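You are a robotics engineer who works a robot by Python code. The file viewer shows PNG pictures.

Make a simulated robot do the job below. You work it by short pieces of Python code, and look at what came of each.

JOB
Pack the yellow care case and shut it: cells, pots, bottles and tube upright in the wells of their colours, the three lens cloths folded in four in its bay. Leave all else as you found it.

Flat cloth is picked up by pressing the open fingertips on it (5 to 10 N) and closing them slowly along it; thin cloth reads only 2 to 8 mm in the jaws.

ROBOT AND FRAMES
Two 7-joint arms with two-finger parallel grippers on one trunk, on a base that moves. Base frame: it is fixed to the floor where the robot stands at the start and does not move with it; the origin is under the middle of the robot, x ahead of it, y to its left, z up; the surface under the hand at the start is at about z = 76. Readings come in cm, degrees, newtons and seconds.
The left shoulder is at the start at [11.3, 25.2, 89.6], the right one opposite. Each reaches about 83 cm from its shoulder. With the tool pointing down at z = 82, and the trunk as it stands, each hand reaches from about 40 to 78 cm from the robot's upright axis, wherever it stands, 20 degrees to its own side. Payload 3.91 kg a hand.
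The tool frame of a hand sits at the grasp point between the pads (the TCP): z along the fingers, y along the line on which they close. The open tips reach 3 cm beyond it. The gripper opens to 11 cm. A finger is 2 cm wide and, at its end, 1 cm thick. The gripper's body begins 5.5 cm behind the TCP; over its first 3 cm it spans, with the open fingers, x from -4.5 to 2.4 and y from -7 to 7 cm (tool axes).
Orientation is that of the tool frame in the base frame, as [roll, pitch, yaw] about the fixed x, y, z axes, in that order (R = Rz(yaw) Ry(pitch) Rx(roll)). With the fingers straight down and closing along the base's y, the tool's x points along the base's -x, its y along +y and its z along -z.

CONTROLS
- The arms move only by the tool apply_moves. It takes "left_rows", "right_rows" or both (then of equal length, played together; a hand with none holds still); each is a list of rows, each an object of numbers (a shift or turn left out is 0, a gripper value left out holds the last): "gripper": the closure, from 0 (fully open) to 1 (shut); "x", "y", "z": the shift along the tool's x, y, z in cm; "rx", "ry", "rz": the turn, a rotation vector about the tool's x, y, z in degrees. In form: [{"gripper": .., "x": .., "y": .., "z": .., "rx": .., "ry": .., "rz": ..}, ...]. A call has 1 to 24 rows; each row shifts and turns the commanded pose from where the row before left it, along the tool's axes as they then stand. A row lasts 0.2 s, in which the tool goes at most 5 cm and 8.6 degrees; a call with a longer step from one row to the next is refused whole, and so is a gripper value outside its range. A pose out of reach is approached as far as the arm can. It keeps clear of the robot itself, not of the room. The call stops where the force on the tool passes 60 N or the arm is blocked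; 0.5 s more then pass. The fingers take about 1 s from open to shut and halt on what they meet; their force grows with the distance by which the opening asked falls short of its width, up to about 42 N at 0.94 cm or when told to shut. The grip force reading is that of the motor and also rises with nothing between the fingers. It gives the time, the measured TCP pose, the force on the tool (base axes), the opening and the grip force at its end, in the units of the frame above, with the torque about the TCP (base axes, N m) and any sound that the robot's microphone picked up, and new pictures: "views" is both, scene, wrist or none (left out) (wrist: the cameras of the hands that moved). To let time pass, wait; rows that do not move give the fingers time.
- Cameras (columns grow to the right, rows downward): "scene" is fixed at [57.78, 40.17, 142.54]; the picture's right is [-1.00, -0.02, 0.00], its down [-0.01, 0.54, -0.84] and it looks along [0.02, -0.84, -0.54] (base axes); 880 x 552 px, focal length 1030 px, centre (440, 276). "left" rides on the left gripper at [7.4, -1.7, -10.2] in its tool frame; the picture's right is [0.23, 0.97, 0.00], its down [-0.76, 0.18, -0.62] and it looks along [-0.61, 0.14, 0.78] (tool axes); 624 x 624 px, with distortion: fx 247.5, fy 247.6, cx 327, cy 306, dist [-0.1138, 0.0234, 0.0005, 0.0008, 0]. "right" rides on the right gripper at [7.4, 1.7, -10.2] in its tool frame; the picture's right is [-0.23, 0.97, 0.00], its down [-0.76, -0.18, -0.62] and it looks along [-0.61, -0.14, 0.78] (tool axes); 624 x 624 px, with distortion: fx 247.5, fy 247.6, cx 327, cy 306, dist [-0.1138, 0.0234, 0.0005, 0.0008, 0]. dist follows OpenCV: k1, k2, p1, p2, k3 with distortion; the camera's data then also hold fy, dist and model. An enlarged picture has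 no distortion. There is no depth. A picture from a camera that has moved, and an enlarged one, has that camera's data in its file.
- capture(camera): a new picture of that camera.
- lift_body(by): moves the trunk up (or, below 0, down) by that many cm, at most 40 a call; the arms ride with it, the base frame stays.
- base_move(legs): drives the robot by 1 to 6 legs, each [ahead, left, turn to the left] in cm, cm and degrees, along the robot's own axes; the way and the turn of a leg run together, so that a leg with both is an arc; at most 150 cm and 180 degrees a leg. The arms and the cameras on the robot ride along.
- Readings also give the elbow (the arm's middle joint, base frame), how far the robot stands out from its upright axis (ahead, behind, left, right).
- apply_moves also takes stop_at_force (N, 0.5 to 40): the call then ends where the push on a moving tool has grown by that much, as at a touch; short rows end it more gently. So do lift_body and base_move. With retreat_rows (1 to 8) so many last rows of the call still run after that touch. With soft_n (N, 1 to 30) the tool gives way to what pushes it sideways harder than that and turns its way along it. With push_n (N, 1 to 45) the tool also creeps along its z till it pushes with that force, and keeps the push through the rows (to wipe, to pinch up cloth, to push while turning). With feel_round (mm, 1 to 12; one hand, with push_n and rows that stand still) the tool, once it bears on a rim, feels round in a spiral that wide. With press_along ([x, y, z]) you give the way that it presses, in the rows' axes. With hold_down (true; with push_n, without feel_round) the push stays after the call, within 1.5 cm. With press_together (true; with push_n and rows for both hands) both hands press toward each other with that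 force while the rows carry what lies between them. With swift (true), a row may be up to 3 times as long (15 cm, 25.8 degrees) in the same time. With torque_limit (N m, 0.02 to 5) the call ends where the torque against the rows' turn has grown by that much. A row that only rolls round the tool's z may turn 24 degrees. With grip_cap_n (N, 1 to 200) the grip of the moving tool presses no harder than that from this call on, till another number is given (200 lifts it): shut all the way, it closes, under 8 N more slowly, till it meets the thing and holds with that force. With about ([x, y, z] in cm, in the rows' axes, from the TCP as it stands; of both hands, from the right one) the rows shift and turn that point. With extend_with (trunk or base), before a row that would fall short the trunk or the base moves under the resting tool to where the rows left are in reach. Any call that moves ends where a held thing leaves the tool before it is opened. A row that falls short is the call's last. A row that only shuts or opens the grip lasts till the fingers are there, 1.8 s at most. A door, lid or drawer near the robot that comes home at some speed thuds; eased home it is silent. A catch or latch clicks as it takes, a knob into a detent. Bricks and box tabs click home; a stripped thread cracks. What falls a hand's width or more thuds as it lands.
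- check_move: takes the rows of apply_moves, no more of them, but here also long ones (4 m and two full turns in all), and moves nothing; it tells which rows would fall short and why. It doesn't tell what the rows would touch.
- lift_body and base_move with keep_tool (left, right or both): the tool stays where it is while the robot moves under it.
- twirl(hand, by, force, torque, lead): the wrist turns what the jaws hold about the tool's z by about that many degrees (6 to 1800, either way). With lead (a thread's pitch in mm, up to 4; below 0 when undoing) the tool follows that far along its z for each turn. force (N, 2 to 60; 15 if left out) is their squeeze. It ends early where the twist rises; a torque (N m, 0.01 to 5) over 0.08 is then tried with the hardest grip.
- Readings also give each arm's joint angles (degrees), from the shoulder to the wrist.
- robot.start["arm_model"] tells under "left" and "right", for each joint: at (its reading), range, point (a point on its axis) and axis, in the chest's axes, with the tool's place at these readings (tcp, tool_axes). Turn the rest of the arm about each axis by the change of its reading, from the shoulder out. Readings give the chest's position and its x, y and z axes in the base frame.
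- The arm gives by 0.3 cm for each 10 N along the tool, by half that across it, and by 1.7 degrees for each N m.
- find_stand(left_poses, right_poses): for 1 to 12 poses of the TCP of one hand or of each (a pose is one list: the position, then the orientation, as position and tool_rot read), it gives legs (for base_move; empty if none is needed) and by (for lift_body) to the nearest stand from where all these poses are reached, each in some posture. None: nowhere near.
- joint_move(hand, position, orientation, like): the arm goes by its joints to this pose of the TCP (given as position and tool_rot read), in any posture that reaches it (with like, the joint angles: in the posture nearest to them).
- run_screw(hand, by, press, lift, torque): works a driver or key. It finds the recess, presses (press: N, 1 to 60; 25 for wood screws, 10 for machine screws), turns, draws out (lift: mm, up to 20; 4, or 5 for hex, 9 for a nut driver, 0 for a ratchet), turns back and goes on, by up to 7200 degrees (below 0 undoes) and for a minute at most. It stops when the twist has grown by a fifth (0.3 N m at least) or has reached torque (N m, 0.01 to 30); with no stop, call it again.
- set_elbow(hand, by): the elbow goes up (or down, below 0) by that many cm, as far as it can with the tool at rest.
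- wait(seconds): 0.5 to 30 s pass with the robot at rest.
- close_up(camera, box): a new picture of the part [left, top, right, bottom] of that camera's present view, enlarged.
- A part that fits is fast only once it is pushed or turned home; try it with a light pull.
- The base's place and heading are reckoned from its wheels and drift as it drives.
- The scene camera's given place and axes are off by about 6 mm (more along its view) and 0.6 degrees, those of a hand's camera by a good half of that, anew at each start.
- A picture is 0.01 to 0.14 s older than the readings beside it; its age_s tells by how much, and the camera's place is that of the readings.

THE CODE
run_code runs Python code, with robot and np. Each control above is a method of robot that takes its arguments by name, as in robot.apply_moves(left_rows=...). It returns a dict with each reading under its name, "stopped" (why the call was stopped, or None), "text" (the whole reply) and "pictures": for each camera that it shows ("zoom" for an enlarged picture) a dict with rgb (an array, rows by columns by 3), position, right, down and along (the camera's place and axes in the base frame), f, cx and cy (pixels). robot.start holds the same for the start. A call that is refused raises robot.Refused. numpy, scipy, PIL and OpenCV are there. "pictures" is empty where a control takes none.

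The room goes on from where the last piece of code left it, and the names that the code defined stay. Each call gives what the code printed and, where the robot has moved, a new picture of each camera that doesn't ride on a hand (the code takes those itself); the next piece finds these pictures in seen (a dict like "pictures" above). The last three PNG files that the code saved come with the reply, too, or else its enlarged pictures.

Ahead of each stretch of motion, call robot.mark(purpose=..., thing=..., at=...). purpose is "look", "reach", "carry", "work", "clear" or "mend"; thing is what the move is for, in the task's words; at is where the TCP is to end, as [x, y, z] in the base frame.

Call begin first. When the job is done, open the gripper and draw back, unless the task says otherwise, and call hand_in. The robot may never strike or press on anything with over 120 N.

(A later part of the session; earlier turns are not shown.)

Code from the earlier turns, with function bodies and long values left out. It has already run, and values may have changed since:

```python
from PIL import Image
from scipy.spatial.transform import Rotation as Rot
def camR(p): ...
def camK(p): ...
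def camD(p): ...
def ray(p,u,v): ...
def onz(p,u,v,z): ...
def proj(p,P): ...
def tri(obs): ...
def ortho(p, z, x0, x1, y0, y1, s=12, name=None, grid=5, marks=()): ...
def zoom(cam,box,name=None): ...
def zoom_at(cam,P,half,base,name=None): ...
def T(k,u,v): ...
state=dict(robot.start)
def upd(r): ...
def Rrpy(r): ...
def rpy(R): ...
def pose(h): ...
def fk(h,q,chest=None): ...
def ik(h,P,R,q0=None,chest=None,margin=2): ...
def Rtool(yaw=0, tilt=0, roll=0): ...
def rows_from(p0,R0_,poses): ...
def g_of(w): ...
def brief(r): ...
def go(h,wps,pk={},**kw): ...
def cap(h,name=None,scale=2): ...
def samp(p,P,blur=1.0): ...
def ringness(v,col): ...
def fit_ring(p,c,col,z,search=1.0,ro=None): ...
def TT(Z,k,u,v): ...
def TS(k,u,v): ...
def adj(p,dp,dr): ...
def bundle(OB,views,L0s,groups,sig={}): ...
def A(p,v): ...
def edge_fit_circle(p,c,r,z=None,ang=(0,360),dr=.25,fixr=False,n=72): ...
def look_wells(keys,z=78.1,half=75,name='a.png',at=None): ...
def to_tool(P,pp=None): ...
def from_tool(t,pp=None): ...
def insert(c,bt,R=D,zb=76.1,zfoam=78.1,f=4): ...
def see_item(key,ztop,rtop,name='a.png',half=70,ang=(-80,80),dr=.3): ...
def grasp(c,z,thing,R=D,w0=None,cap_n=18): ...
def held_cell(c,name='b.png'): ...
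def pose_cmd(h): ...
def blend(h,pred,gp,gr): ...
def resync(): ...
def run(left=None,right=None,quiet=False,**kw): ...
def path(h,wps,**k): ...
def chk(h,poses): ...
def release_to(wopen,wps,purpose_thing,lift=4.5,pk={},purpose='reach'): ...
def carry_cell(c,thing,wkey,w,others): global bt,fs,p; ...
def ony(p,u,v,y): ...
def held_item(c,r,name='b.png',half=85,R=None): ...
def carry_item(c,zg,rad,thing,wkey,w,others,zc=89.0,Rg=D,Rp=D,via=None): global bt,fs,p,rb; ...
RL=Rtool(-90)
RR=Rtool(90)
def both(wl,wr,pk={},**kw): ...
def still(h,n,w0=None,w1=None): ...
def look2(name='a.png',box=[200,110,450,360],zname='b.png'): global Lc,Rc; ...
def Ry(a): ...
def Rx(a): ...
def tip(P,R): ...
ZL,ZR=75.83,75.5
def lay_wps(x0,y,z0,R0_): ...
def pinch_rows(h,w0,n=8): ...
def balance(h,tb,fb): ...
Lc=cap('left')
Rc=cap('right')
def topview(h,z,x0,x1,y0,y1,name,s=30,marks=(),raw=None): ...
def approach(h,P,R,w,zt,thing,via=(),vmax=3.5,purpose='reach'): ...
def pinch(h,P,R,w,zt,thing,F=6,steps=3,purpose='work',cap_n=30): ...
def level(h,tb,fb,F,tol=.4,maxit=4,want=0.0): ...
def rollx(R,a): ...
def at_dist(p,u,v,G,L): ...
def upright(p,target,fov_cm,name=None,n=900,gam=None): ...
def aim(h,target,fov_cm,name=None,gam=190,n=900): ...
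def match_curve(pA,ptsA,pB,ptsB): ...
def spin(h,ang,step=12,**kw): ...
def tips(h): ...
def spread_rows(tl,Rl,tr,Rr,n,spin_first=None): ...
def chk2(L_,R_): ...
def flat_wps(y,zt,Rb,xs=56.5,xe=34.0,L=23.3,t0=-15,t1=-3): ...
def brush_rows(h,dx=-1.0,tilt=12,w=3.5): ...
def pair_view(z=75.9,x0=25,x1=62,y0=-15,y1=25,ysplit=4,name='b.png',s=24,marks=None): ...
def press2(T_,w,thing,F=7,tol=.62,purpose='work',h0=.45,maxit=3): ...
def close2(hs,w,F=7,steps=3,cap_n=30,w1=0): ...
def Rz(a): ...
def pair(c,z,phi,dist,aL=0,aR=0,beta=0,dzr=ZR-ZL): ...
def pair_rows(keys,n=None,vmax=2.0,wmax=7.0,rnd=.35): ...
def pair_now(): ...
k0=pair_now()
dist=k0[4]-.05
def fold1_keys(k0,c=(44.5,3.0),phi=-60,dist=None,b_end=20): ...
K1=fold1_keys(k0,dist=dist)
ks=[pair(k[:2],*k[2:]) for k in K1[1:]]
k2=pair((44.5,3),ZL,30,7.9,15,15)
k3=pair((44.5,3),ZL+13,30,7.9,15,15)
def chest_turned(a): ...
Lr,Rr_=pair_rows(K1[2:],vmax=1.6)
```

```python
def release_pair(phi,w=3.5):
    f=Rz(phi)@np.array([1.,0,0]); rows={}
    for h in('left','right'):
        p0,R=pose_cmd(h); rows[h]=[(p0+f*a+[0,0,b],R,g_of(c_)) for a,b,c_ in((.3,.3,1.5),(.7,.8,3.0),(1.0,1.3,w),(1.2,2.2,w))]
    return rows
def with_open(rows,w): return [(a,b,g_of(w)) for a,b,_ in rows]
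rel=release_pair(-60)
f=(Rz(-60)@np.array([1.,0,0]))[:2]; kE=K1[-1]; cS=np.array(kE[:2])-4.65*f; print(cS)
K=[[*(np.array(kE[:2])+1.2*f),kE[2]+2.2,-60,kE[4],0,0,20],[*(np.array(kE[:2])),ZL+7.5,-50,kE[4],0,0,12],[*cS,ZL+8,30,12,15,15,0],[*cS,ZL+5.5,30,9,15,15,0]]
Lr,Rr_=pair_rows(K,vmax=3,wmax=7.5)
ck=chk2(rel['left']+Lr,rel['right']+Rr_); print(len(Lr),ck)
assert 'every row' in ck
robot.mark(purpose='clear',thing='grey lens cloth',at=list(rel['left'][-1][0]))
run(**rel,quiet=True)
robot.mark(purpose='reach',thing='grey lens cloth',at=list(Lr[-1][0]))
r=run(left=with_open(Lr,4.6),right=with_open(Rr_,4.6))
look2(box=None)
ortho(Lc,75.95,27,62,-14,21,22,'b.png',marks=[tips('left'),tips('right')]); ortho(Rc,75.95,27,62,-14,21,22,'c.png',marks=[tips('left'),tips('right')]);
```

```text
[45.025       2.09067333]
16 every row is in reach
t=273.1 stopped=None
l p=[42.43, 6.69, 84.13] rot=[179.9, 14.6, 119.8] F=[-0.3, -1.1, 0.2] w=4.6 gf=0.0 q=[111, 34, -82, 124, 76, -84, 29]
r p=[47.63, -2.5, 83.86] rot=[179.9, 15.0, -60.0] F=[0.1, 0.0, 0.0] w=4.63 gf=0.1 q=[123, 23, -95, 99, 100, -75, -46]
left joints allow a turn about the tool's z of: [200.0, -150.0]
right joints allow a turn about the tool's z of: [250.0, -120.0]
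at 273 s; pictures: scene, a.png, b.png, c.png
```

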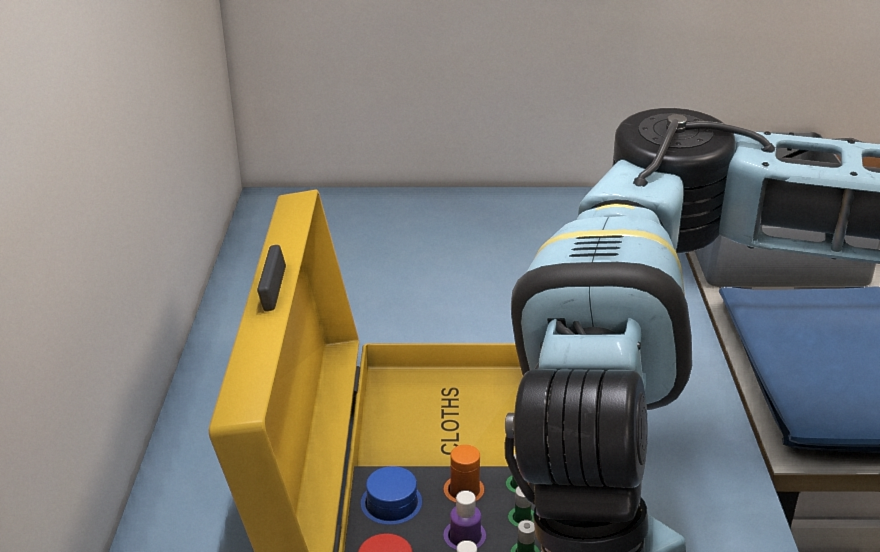

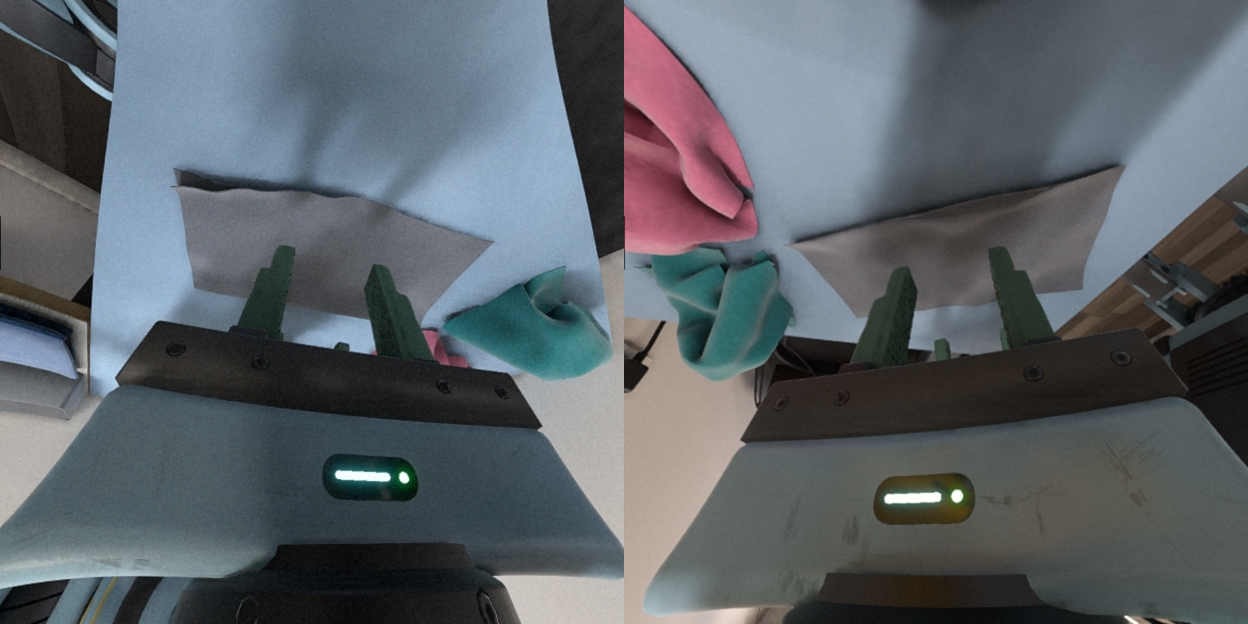

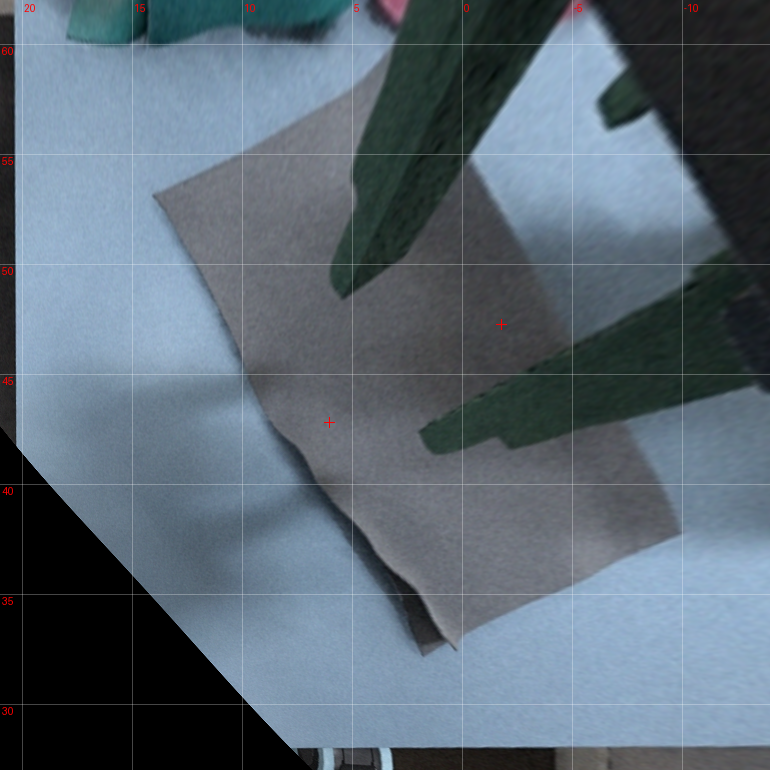

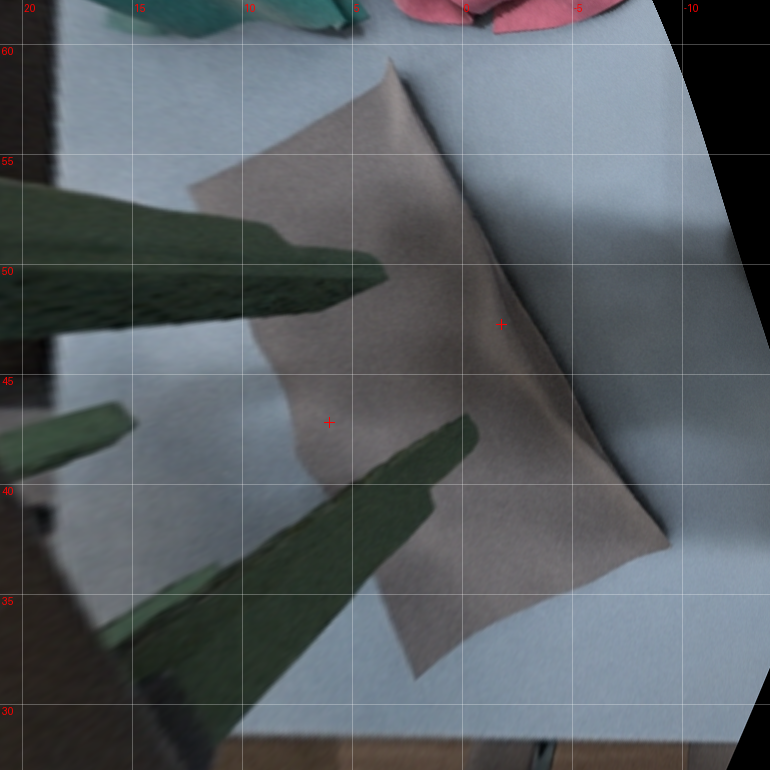

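```python
(_,Rl),(_,Rr)=pair((45,2),ZL,30.4,8,15,15)
Rl=rollx(Rl,.3); Rr=rollx(Rr,-1.0)
TL=np.array([43.25,6.4,ZL+.35]); TR=np.array([46.6,-.97,ZR+.35])
print(chk2([(tip(TL,Rl),Rl)],[(tip(TR,Rr),Rr)]))
ok,base=press2({'left':(TL,Rl),'right':(TR,Rr)},4.6,'pinch grey lens cloth',F=9)
if ok: close2(['left','right'],4.6,F=9,steps=2,w1=2.3)
a,b=look2(box=[130,110,530,400]);
```

```text
every row is in reach
left N 7.9 N(+y finger) 1.4 N(-y finger) 6.4 tau [ 0.14 -0.02 -0.02]
right N 8.7 N(+y finger) 4.7 N(-y finger) 4.1 tau [-0.04  0.08  0.02]
  roll {'left': np.float64(0.49), 'right': np.float64(-0.06)}
left N 8.1 N(+y finger) 4.5 N(-y finger) 3.7 tau [-0.03  0.01  0.01]
right N 7.6 N(+y finger) 4.5 N(-y finger) 3.1 tau [-0.06  0.04  0.02]
t=277.7 stopped=None
l p=[43.02, 6.82, 79.03] rot=[-179.5, 15.0, 120.3] F=[0.3, 0.0, 10.2] w=2.31 gf=1.4 q=[106, 35, -86, 122, 69, -79, 27]
r p=[46.86, -1.35, 78.56] rot=[179.4, 15.1, -59.4] F=[0.8, -1.7, 9.7] w=2.13 gf=1.8 q=[118, 21, -97, 97, 95, -72, -46]
left joints allow a turn about the tool's z of: [210.0, -170.0]
right joints allow a turn about the tool's z of: [220.0, -120.0]
at 278 s; pictures: scene, a.png, b.png
```

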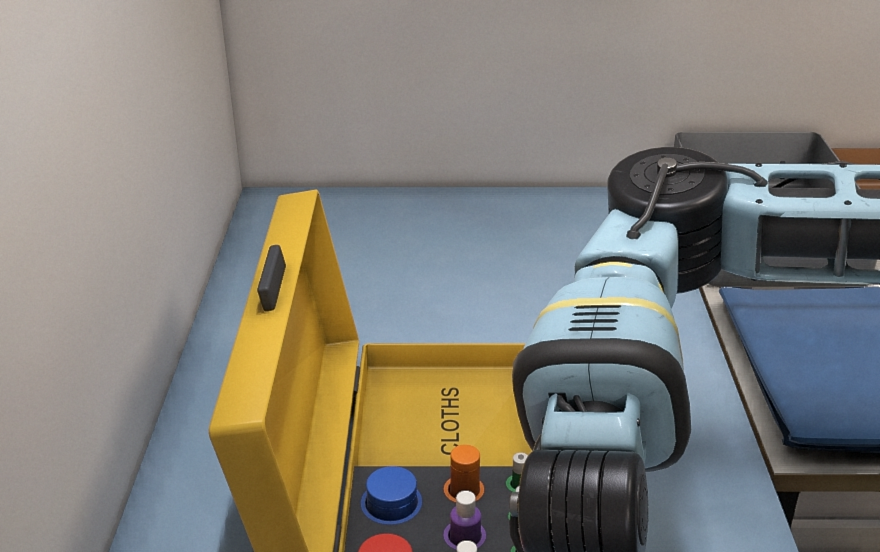

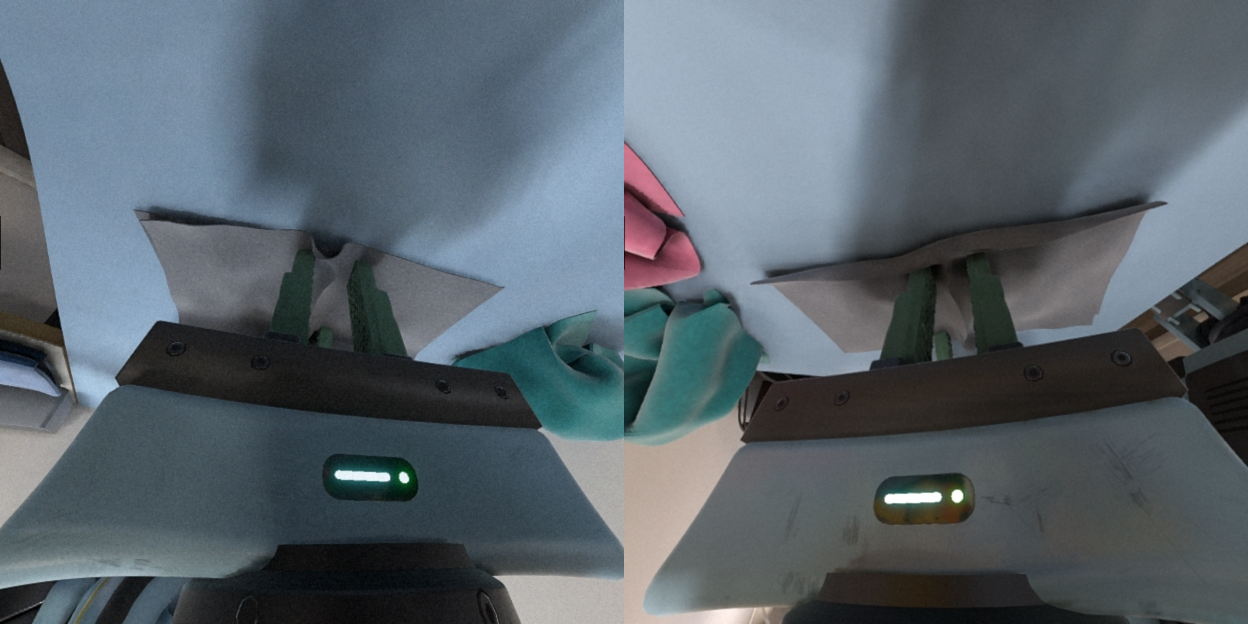

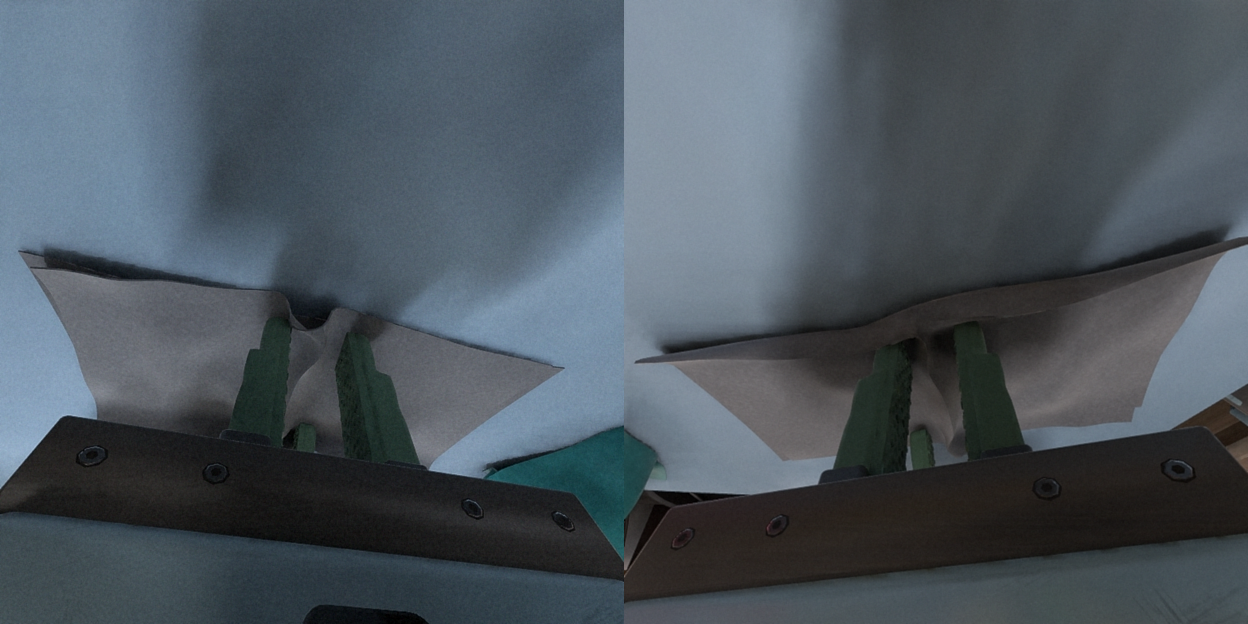

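```python
close2(['left','right'],2.3,F=9,steps=3)
a,b=look2(box=[240,170,410,340]);
```

```text
t=280.2 stopped=None
l p=[43.01, 6.85, 79.03] rot=[-179.3, 15.4, 120.4] F=[-0.1, -1.6, 9.0] w=0.2 gf=42.3 q=[106, 35, -86, 122, 69, -78, 27]
r p=[46.88, -1.33, 78.56] rot=[179.3, 15.2, -59.3] F=[1.1, 0.3, 9.8] w=0.18 gf=41.5 q=[117, 21, -97, 97, 95, -72, -47]
left joints allow a turn about the tool's z of: [210.0, -170.0]
right joints allow a turn about the tool's z of: [220.0, -120.0]
at 280 s; pictures: scene, a.png, b.png
```

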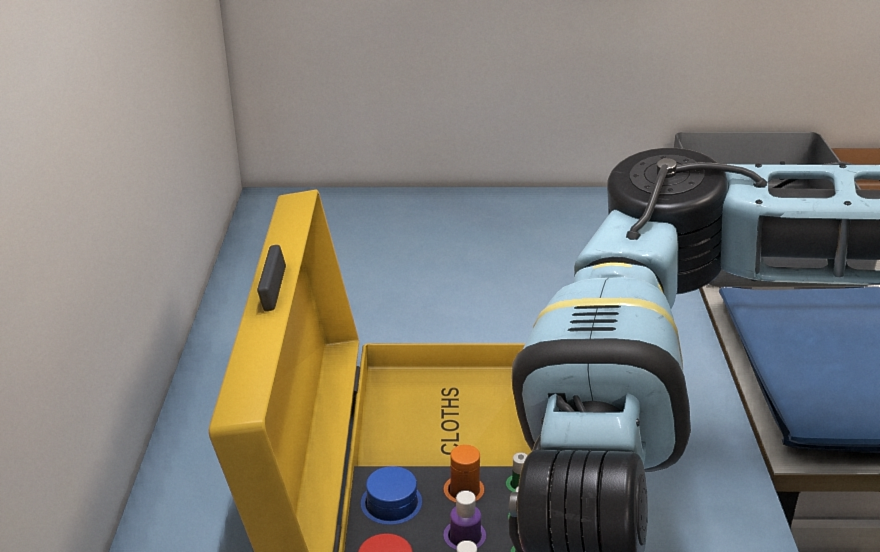

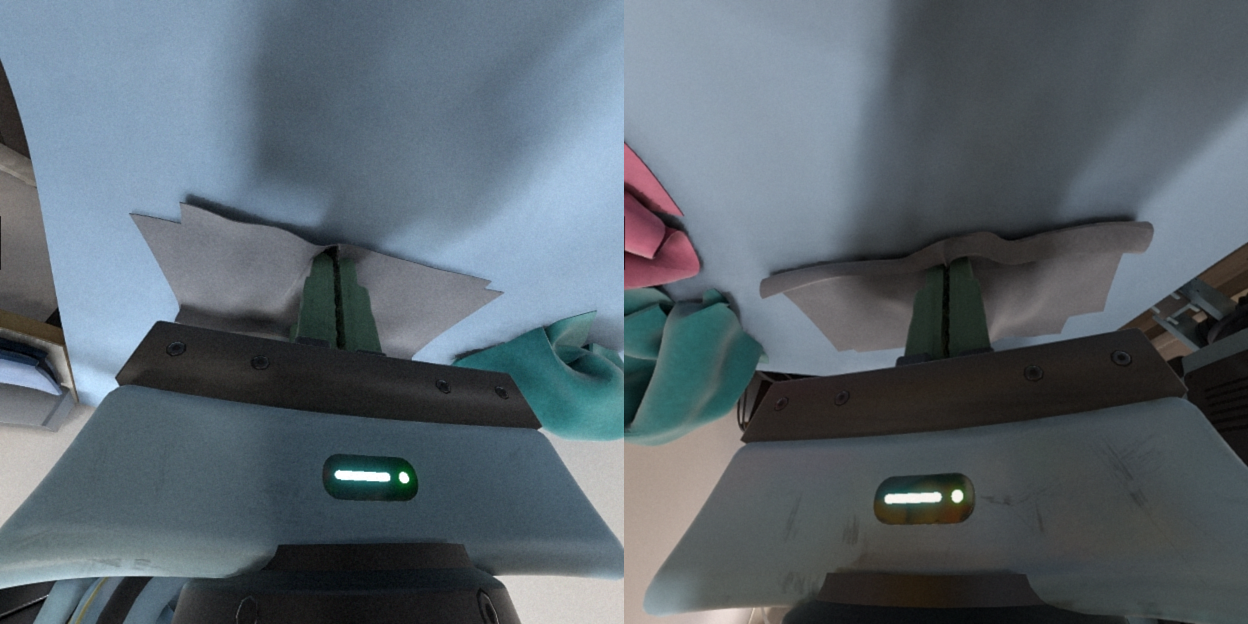

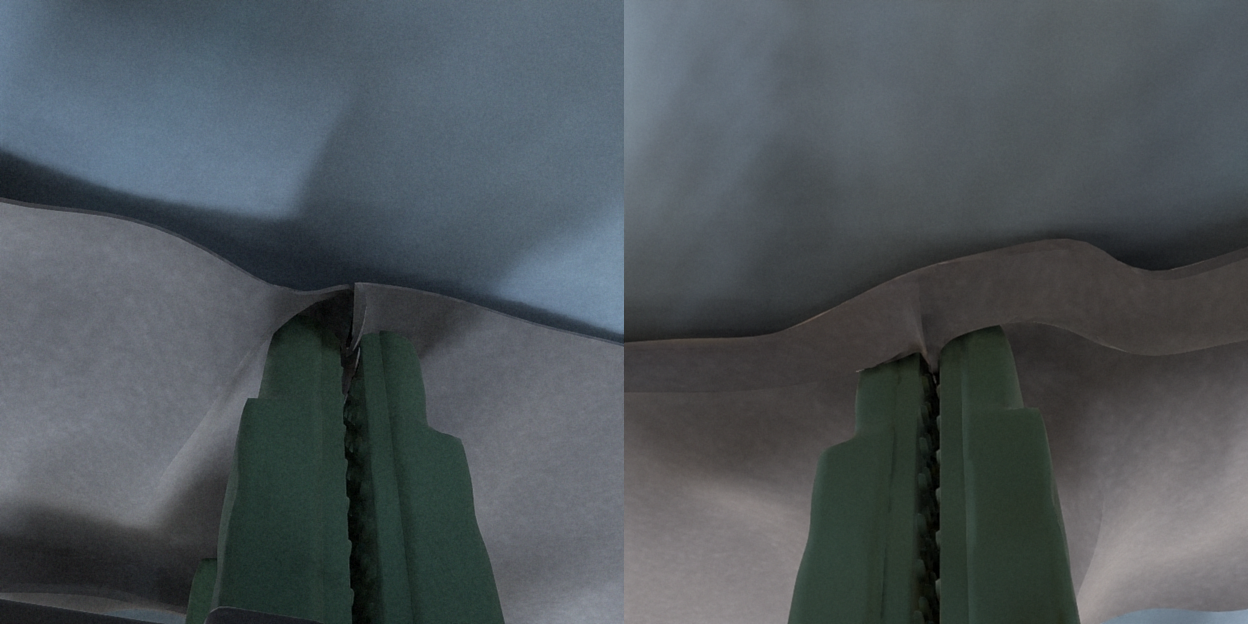

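```python
robot.mark(purpose='mend',thing='grey lens cloth, only one layer pinched',at=list(state['left_position']))
close2(['left','right'],0,F=9,steps=2,w1=4.6)
a,b=look2(box=[110,110,530,400]);
```

```text
t=281.5 stopped=None
l p=[42.97, 6.81, 79.03] rot=[-179.3, 15.0, 120.2] F=[-2.1, -1.5, 11.3] w=4.51 gf=0.0 q=[106, 35, -86, 122, 69, -79, 27]
r p=[46.82, -1.32, 78.56] rot=[179.3, 15.2, -59.4] F=[-0.2, 1.0, 9.0] w=4.51 gf=0.0 q=[117, 21, -97, 97, 95, -72, -47]
left joints allow a turn about the tool's z of: [210.0, -170.0]
right joints allow a turn about the tool's z of: [220.0, -120.0]
at 282 s; pictures: scene, a.png, b.png
```

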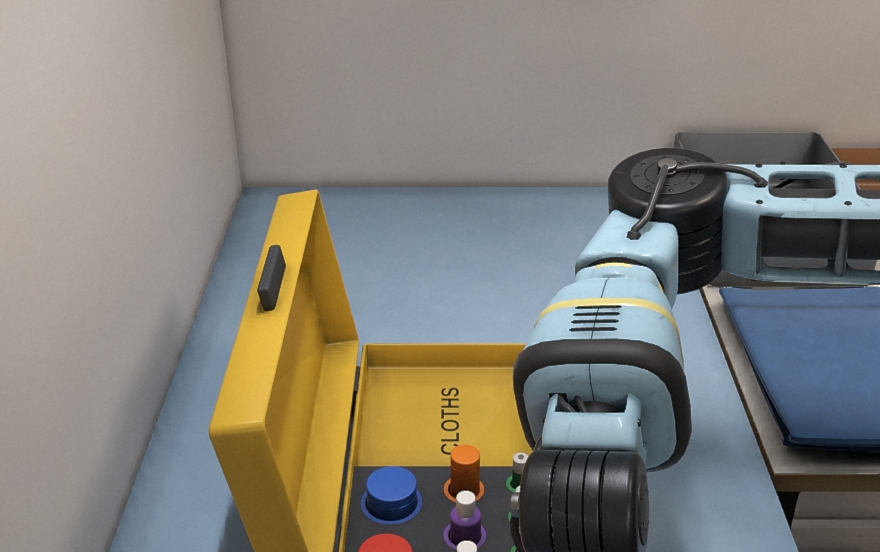

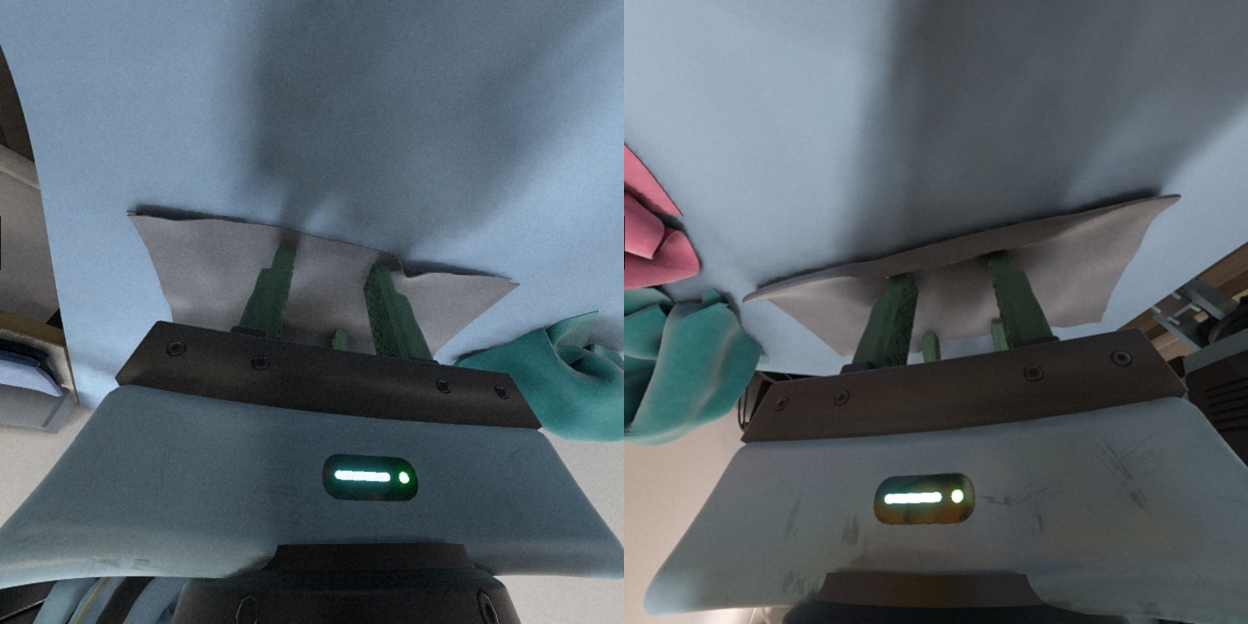

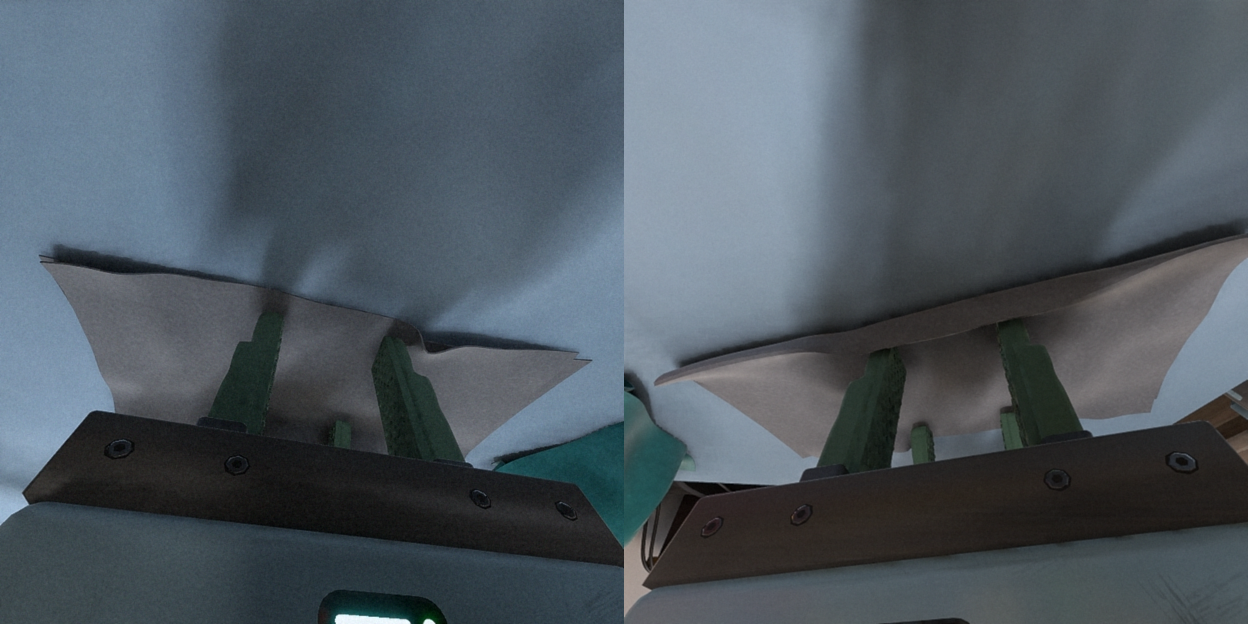

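```python
CL=[onz(Lc,129,211,75.9),onz(Lc,518,283,75.9)]; CR=[onz(Rc,744-624,300,76.6),onz(Rc,1181-624,196,76.6)]
print(np.round(CL,1),np.round(np.mean(CL,0),2),np.round(CR,1),np.round(np.mean(CR,0),2),tips('left'),tips('right'))
tl,tr=tips('left'),tips('right'); _,Rl=pose_cmd('left'); _,Rr=pose_cmd('right')
f=Rz(30.4)@np.array([1.,0,0]); e=Rz(30.4)@np.array([0,1.,0])
dl=(np.mean(CL,0)-tl)@f-.25; dr=(np.mean(CR,0)-tr)@f-.12; print(dl,dr)
TL=tl+dl*f; TR=tr+dr*f+.3*e
run(left=[(tip(tl+[0,0,1.2],Rl),Rl,None),(tip(TL+[0,0,2.2],Rl),Rl,g_of(7)),(tip(TL+[0,0,2.0],Rl),Rl,g_of(9.0))],right=[(tip(tr+[0,0,1.2],Rr),Rr,None),(tip(TR+[0,0,2.2],Rr),Rr,g_of(7)),(tip(TR+[0,0,2.0],Rr),Rr,g_of(9.0))],quiet=True)
ok,base=press2({'left':(TL,Rl),'right':(TR,Rr)},9.0,'pinch grey lens cloth',F=9,purpose='mend')
if ok: close2(['left','right'],9.0,F=9,steps=3,w1=3.0)
a,b=look2(box=[130,110,530,400]);
```

```text
[[32.5  1.3 75.9]
 [52.6 14.2 75.9]] [42.58  7.76 75.9 ] [[58.8  4.1 76.6]
 [37.5 -9.2 76.6]] [48.17 -2.54 76.6 ] [43.33636449  6.11745578 76.13411334] [46.38521379 -0.66383512 75.66510646]
-0.07114418265174657 0.4681481015390636
left N 8.7 N(+y finger) 5.1 N(-y finger) 3.6 tau [-0.07  0.04 -0.  ]
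right N 9.7 N(+y finger) 3.0 N(-y finger) 6.8 tau [ 0.16  0.02 -0.  ]
t=291.2 stopped=None
l p=[42.98, 6.64, 79.03] rot=[-179.8, 15.2, 120.6] F=[-2.4, 0.3, 12.9] w=3.04 gf=0.9 q=[105, 34, -85, 122, 68, -80, 27]
r p=[46.96, -0.74, 78.58] rot=[179.5, 15.4, -59.3] F=[0.3, 0.9, 6.2] w=2.98 gf=0.4 q=[116, 20, -96, 96, 95, -72, -46]
left joints allow a turn about the tool's z of: [210.0, -170.0]
right joints allow a turn about the tool's z of: [220.0, -120.0]
at 291 s; pictures: scene, a.png, b.png
```

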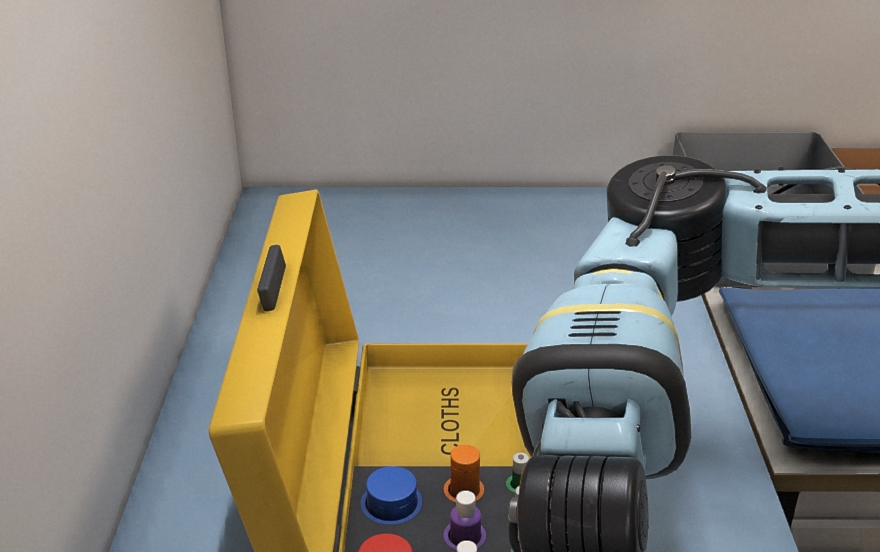

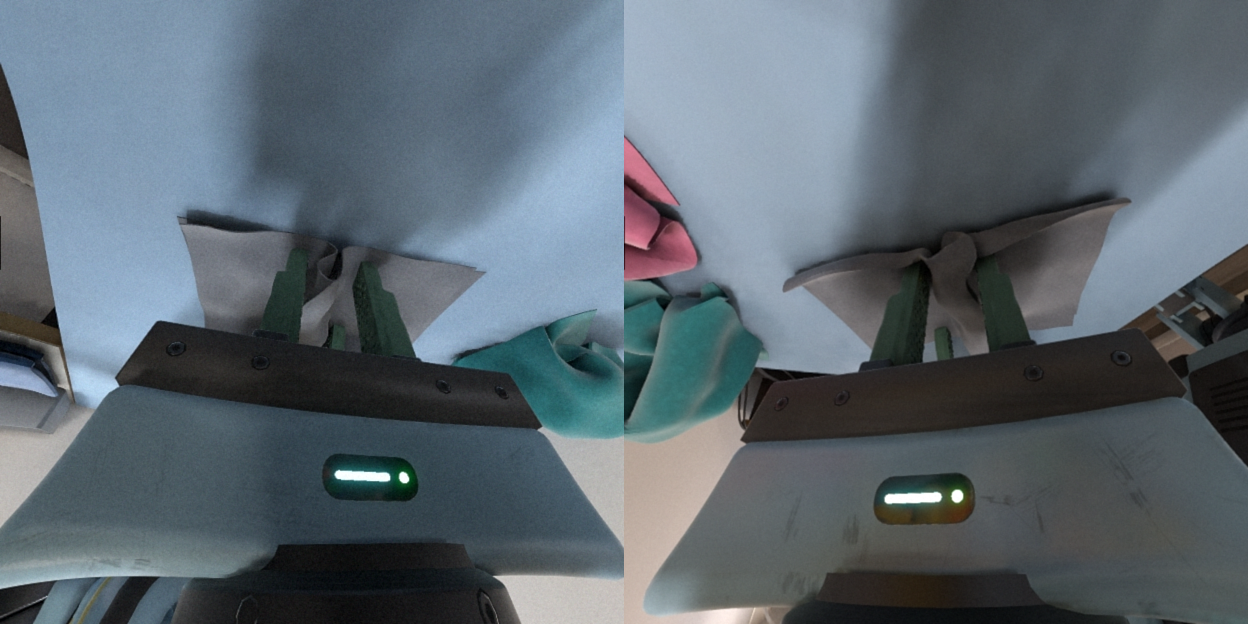

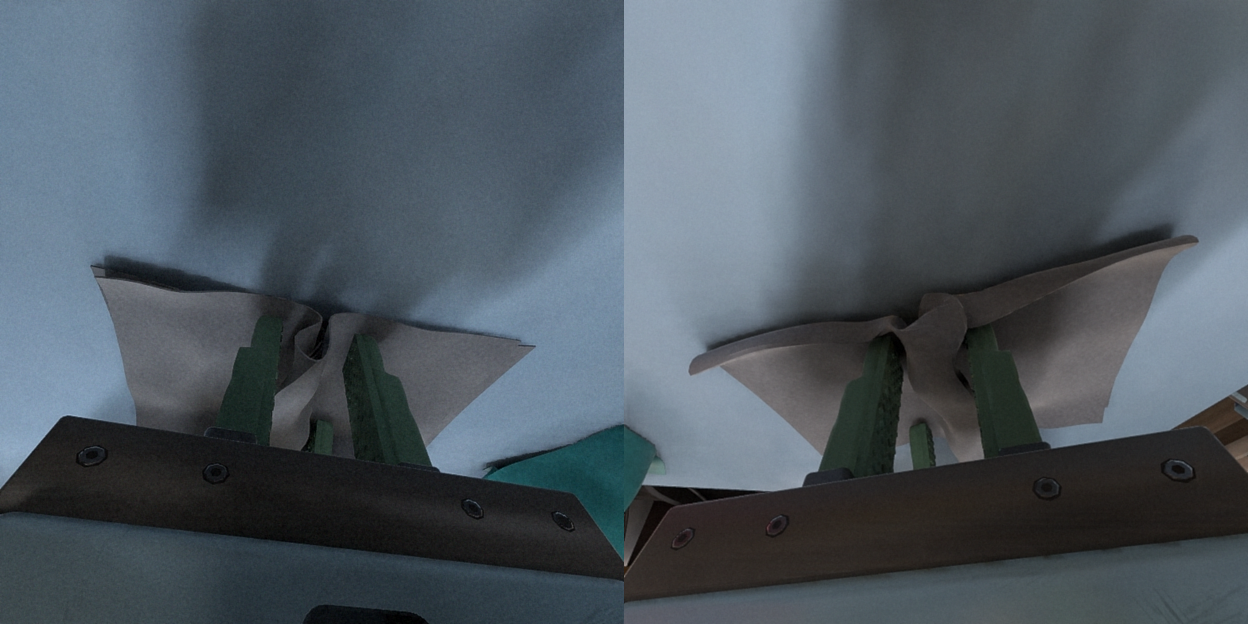

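```python
a0=zoom('left',[270,200,400,330]); b0=zoom('right',[260,200,390,330]); Image.fromarray(np.hstack([a0['rgb'],b0['rgb']])).save('c.png')
close2(['left','right'],3.0,F=6,steps=2,cap_n=200)
a,b=look2(box=[250,190,400,340]);
```

```text
t=297.2 stopped=None
l p=[43.01, 6.68, 79.04] rot=[-179.8, 15.0, 120.7] F=[-0.3, -0.8, 7.0] w=0.89 gf=13.1 q=[105, 34, -85, 122, 68, -80, 27]
r p=[46.99, -0.72, 78.58] rot=[179.9, 15.1, -59.2] F=[0.9, -0.5, 6.0] w=0.93 gf=42.3 q=[117, 20, -96, 97, 94, -72, -46]
left joints allow a turn about the tool's z of: [210.0, -160.0]
right joints allow a turn about the tool's z of: [220.0, -120.0]
at 297 s; pictures: scene, c.png, a.png, b.png
```

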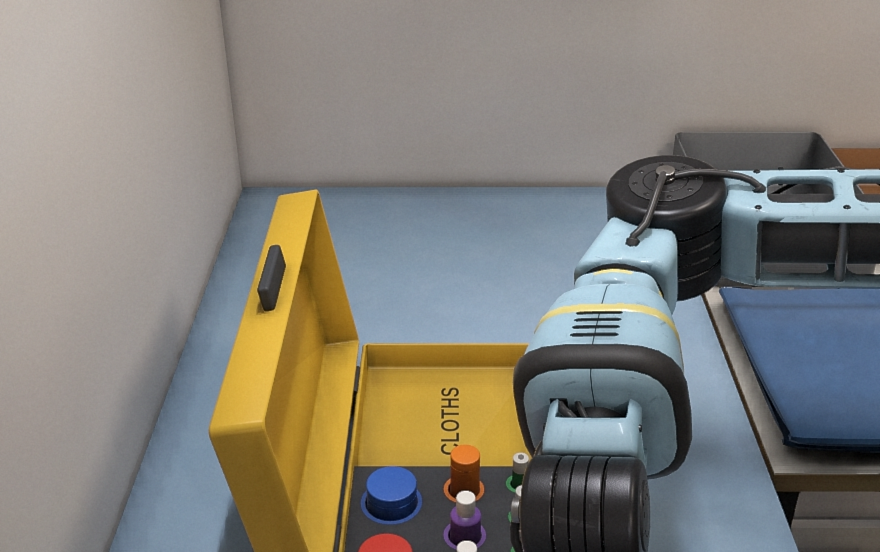

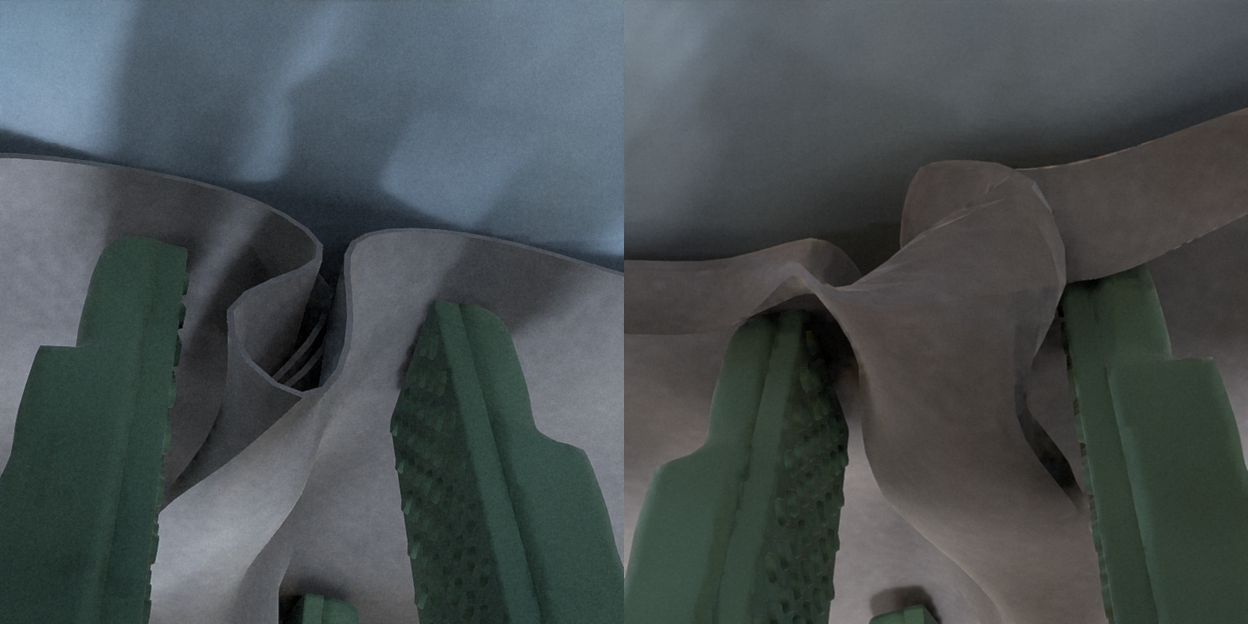

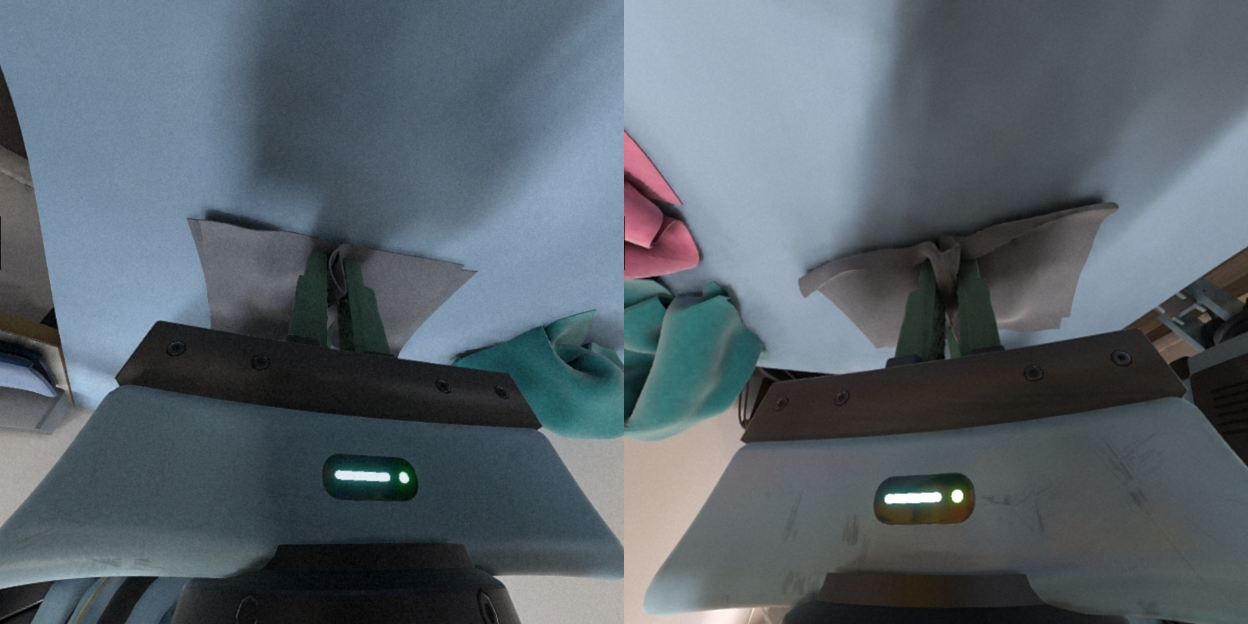

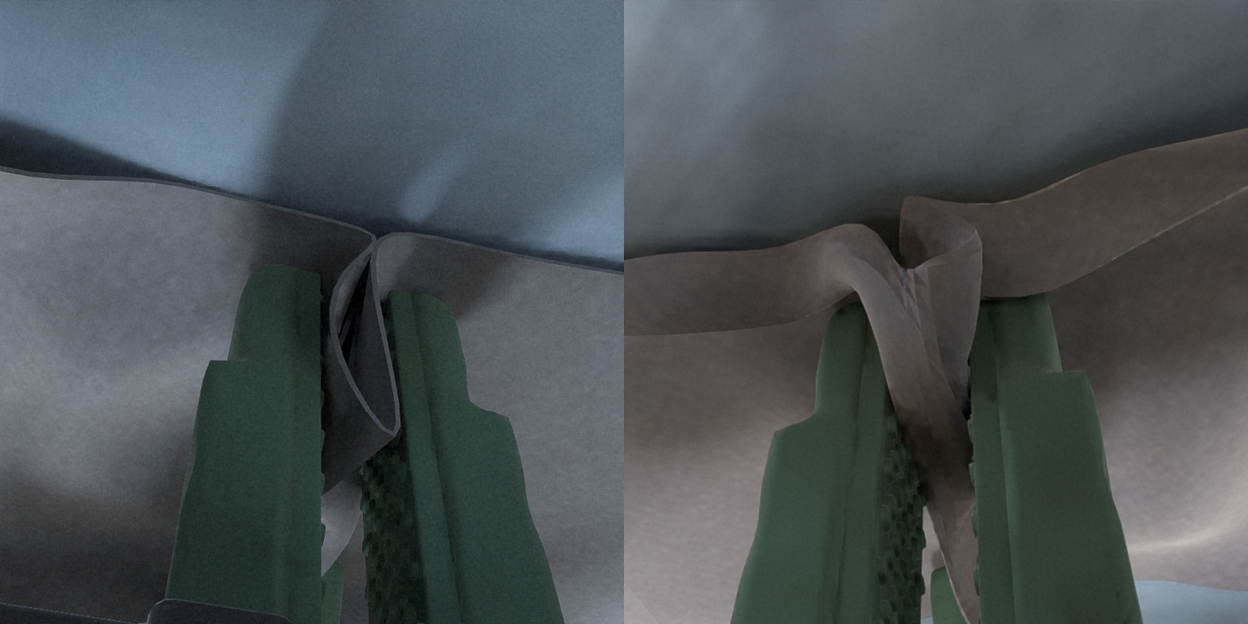

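```python
r=run(left=[(*pose_cmd('left'),1.0)]*2,right=[(*pose_cmd('right'),1.0)]*2)
a=zoom('left',[305,235,375,305]); b=zoom('right',[290,225,370,305])
Image.fromarray((255*np.clip(np.hstack([a['rgb'],b['rgb']])/130,0,1)**.7).astype(np.uint8)).save('a.png')
```

```text
t=297.7 stopped=None
l p=[43.01, 6.68, 79.04] rot=[-179.8, 15.0, 120.7] F=[-0.3, -0.9, 6.9] w=0.89 gf=13.8 q=[105, 34, -85, 122, 68, -80, 27]
r p=[46.99, -0.72, 78.58] rot=[179.9, 15.1, -59.2] F=[1.0, -0.4, 6.1] w=0.93 gf=41.8 q=[117, 20, -96, 97, 94, -72, -46]
left joints allow a turn about the tool's z of: [210.0, -160.0]
right joints allow a turn about the tool's z of: [220.0, -120.0]
at 298 s; pictures: scene, a.png
```

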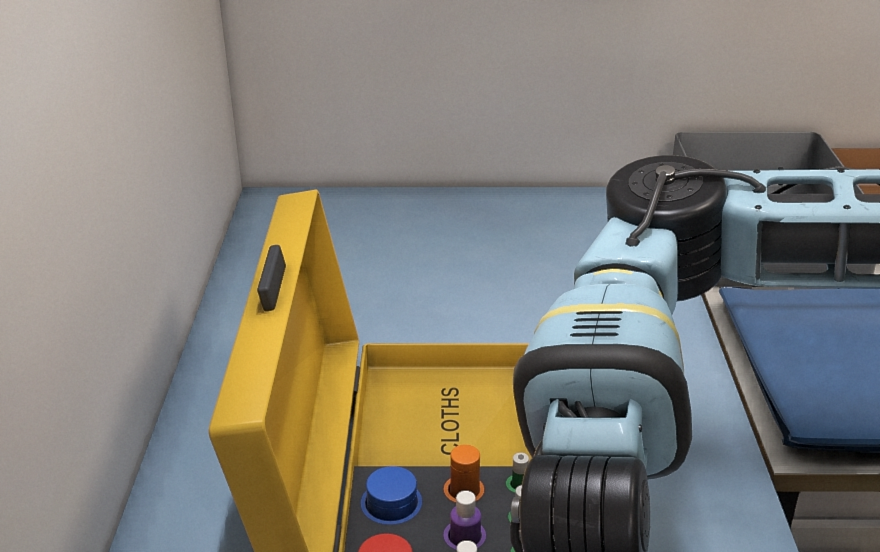

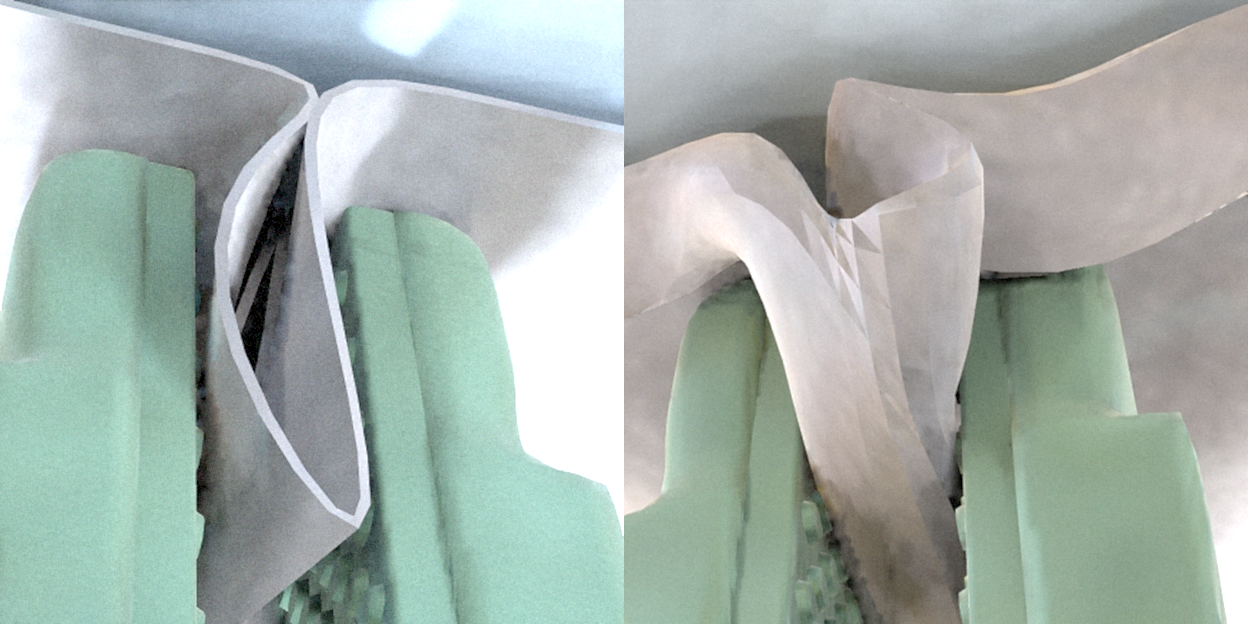

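```python
k0=pair_now(); print(k0, tips('left')[2]-tips('right')[2])
pl,Rl=pose_cmd('left'); pr,Rr=pose_cmd('right')
robot.mark(purpose='work',thing='fold grey lens cloth in four',at=list(pl+[0,0,10]))
r=both([(pl+[0,0,5],Rl,0)],[(pr+[0,0,5.1],Rr,0)],pk=dict(vmax=1.5),grip_cap_n=45)
a,b=look2(box=[190,130,470,380]);
```

```text
[np.float64(44.988379788302694), np.float64(2.9753195363463822), np.float64(76.1432697680252), 27.759522609214045, 6.8396293668914625] 0.45899056600948995
t=299.1 stopped=None
l p=[43.03, 6.74, 83.83] rot=[-179.7, 15.0, 120.3] F=[-0.3, -2.4, 0.6] w=0.73 gf=24.3 q=[110, 34, -81, 123, 75, -84, 28]
r p=[46.98, -0.75, 83.39] rot=[179.9, 15.1, -59.4] F=[0.5, 0.5, -0.5] w=0.26 gf=42.3 q=[120, 21, -92, 98, 98, -77, -45]
left joints allow a turn about the tool's z of: [200.0, -150.0]
right joints allow a turn about the tool's z of: [220.0, -120.0]
at 299 s; pictures: scene, a.png, b.png
```

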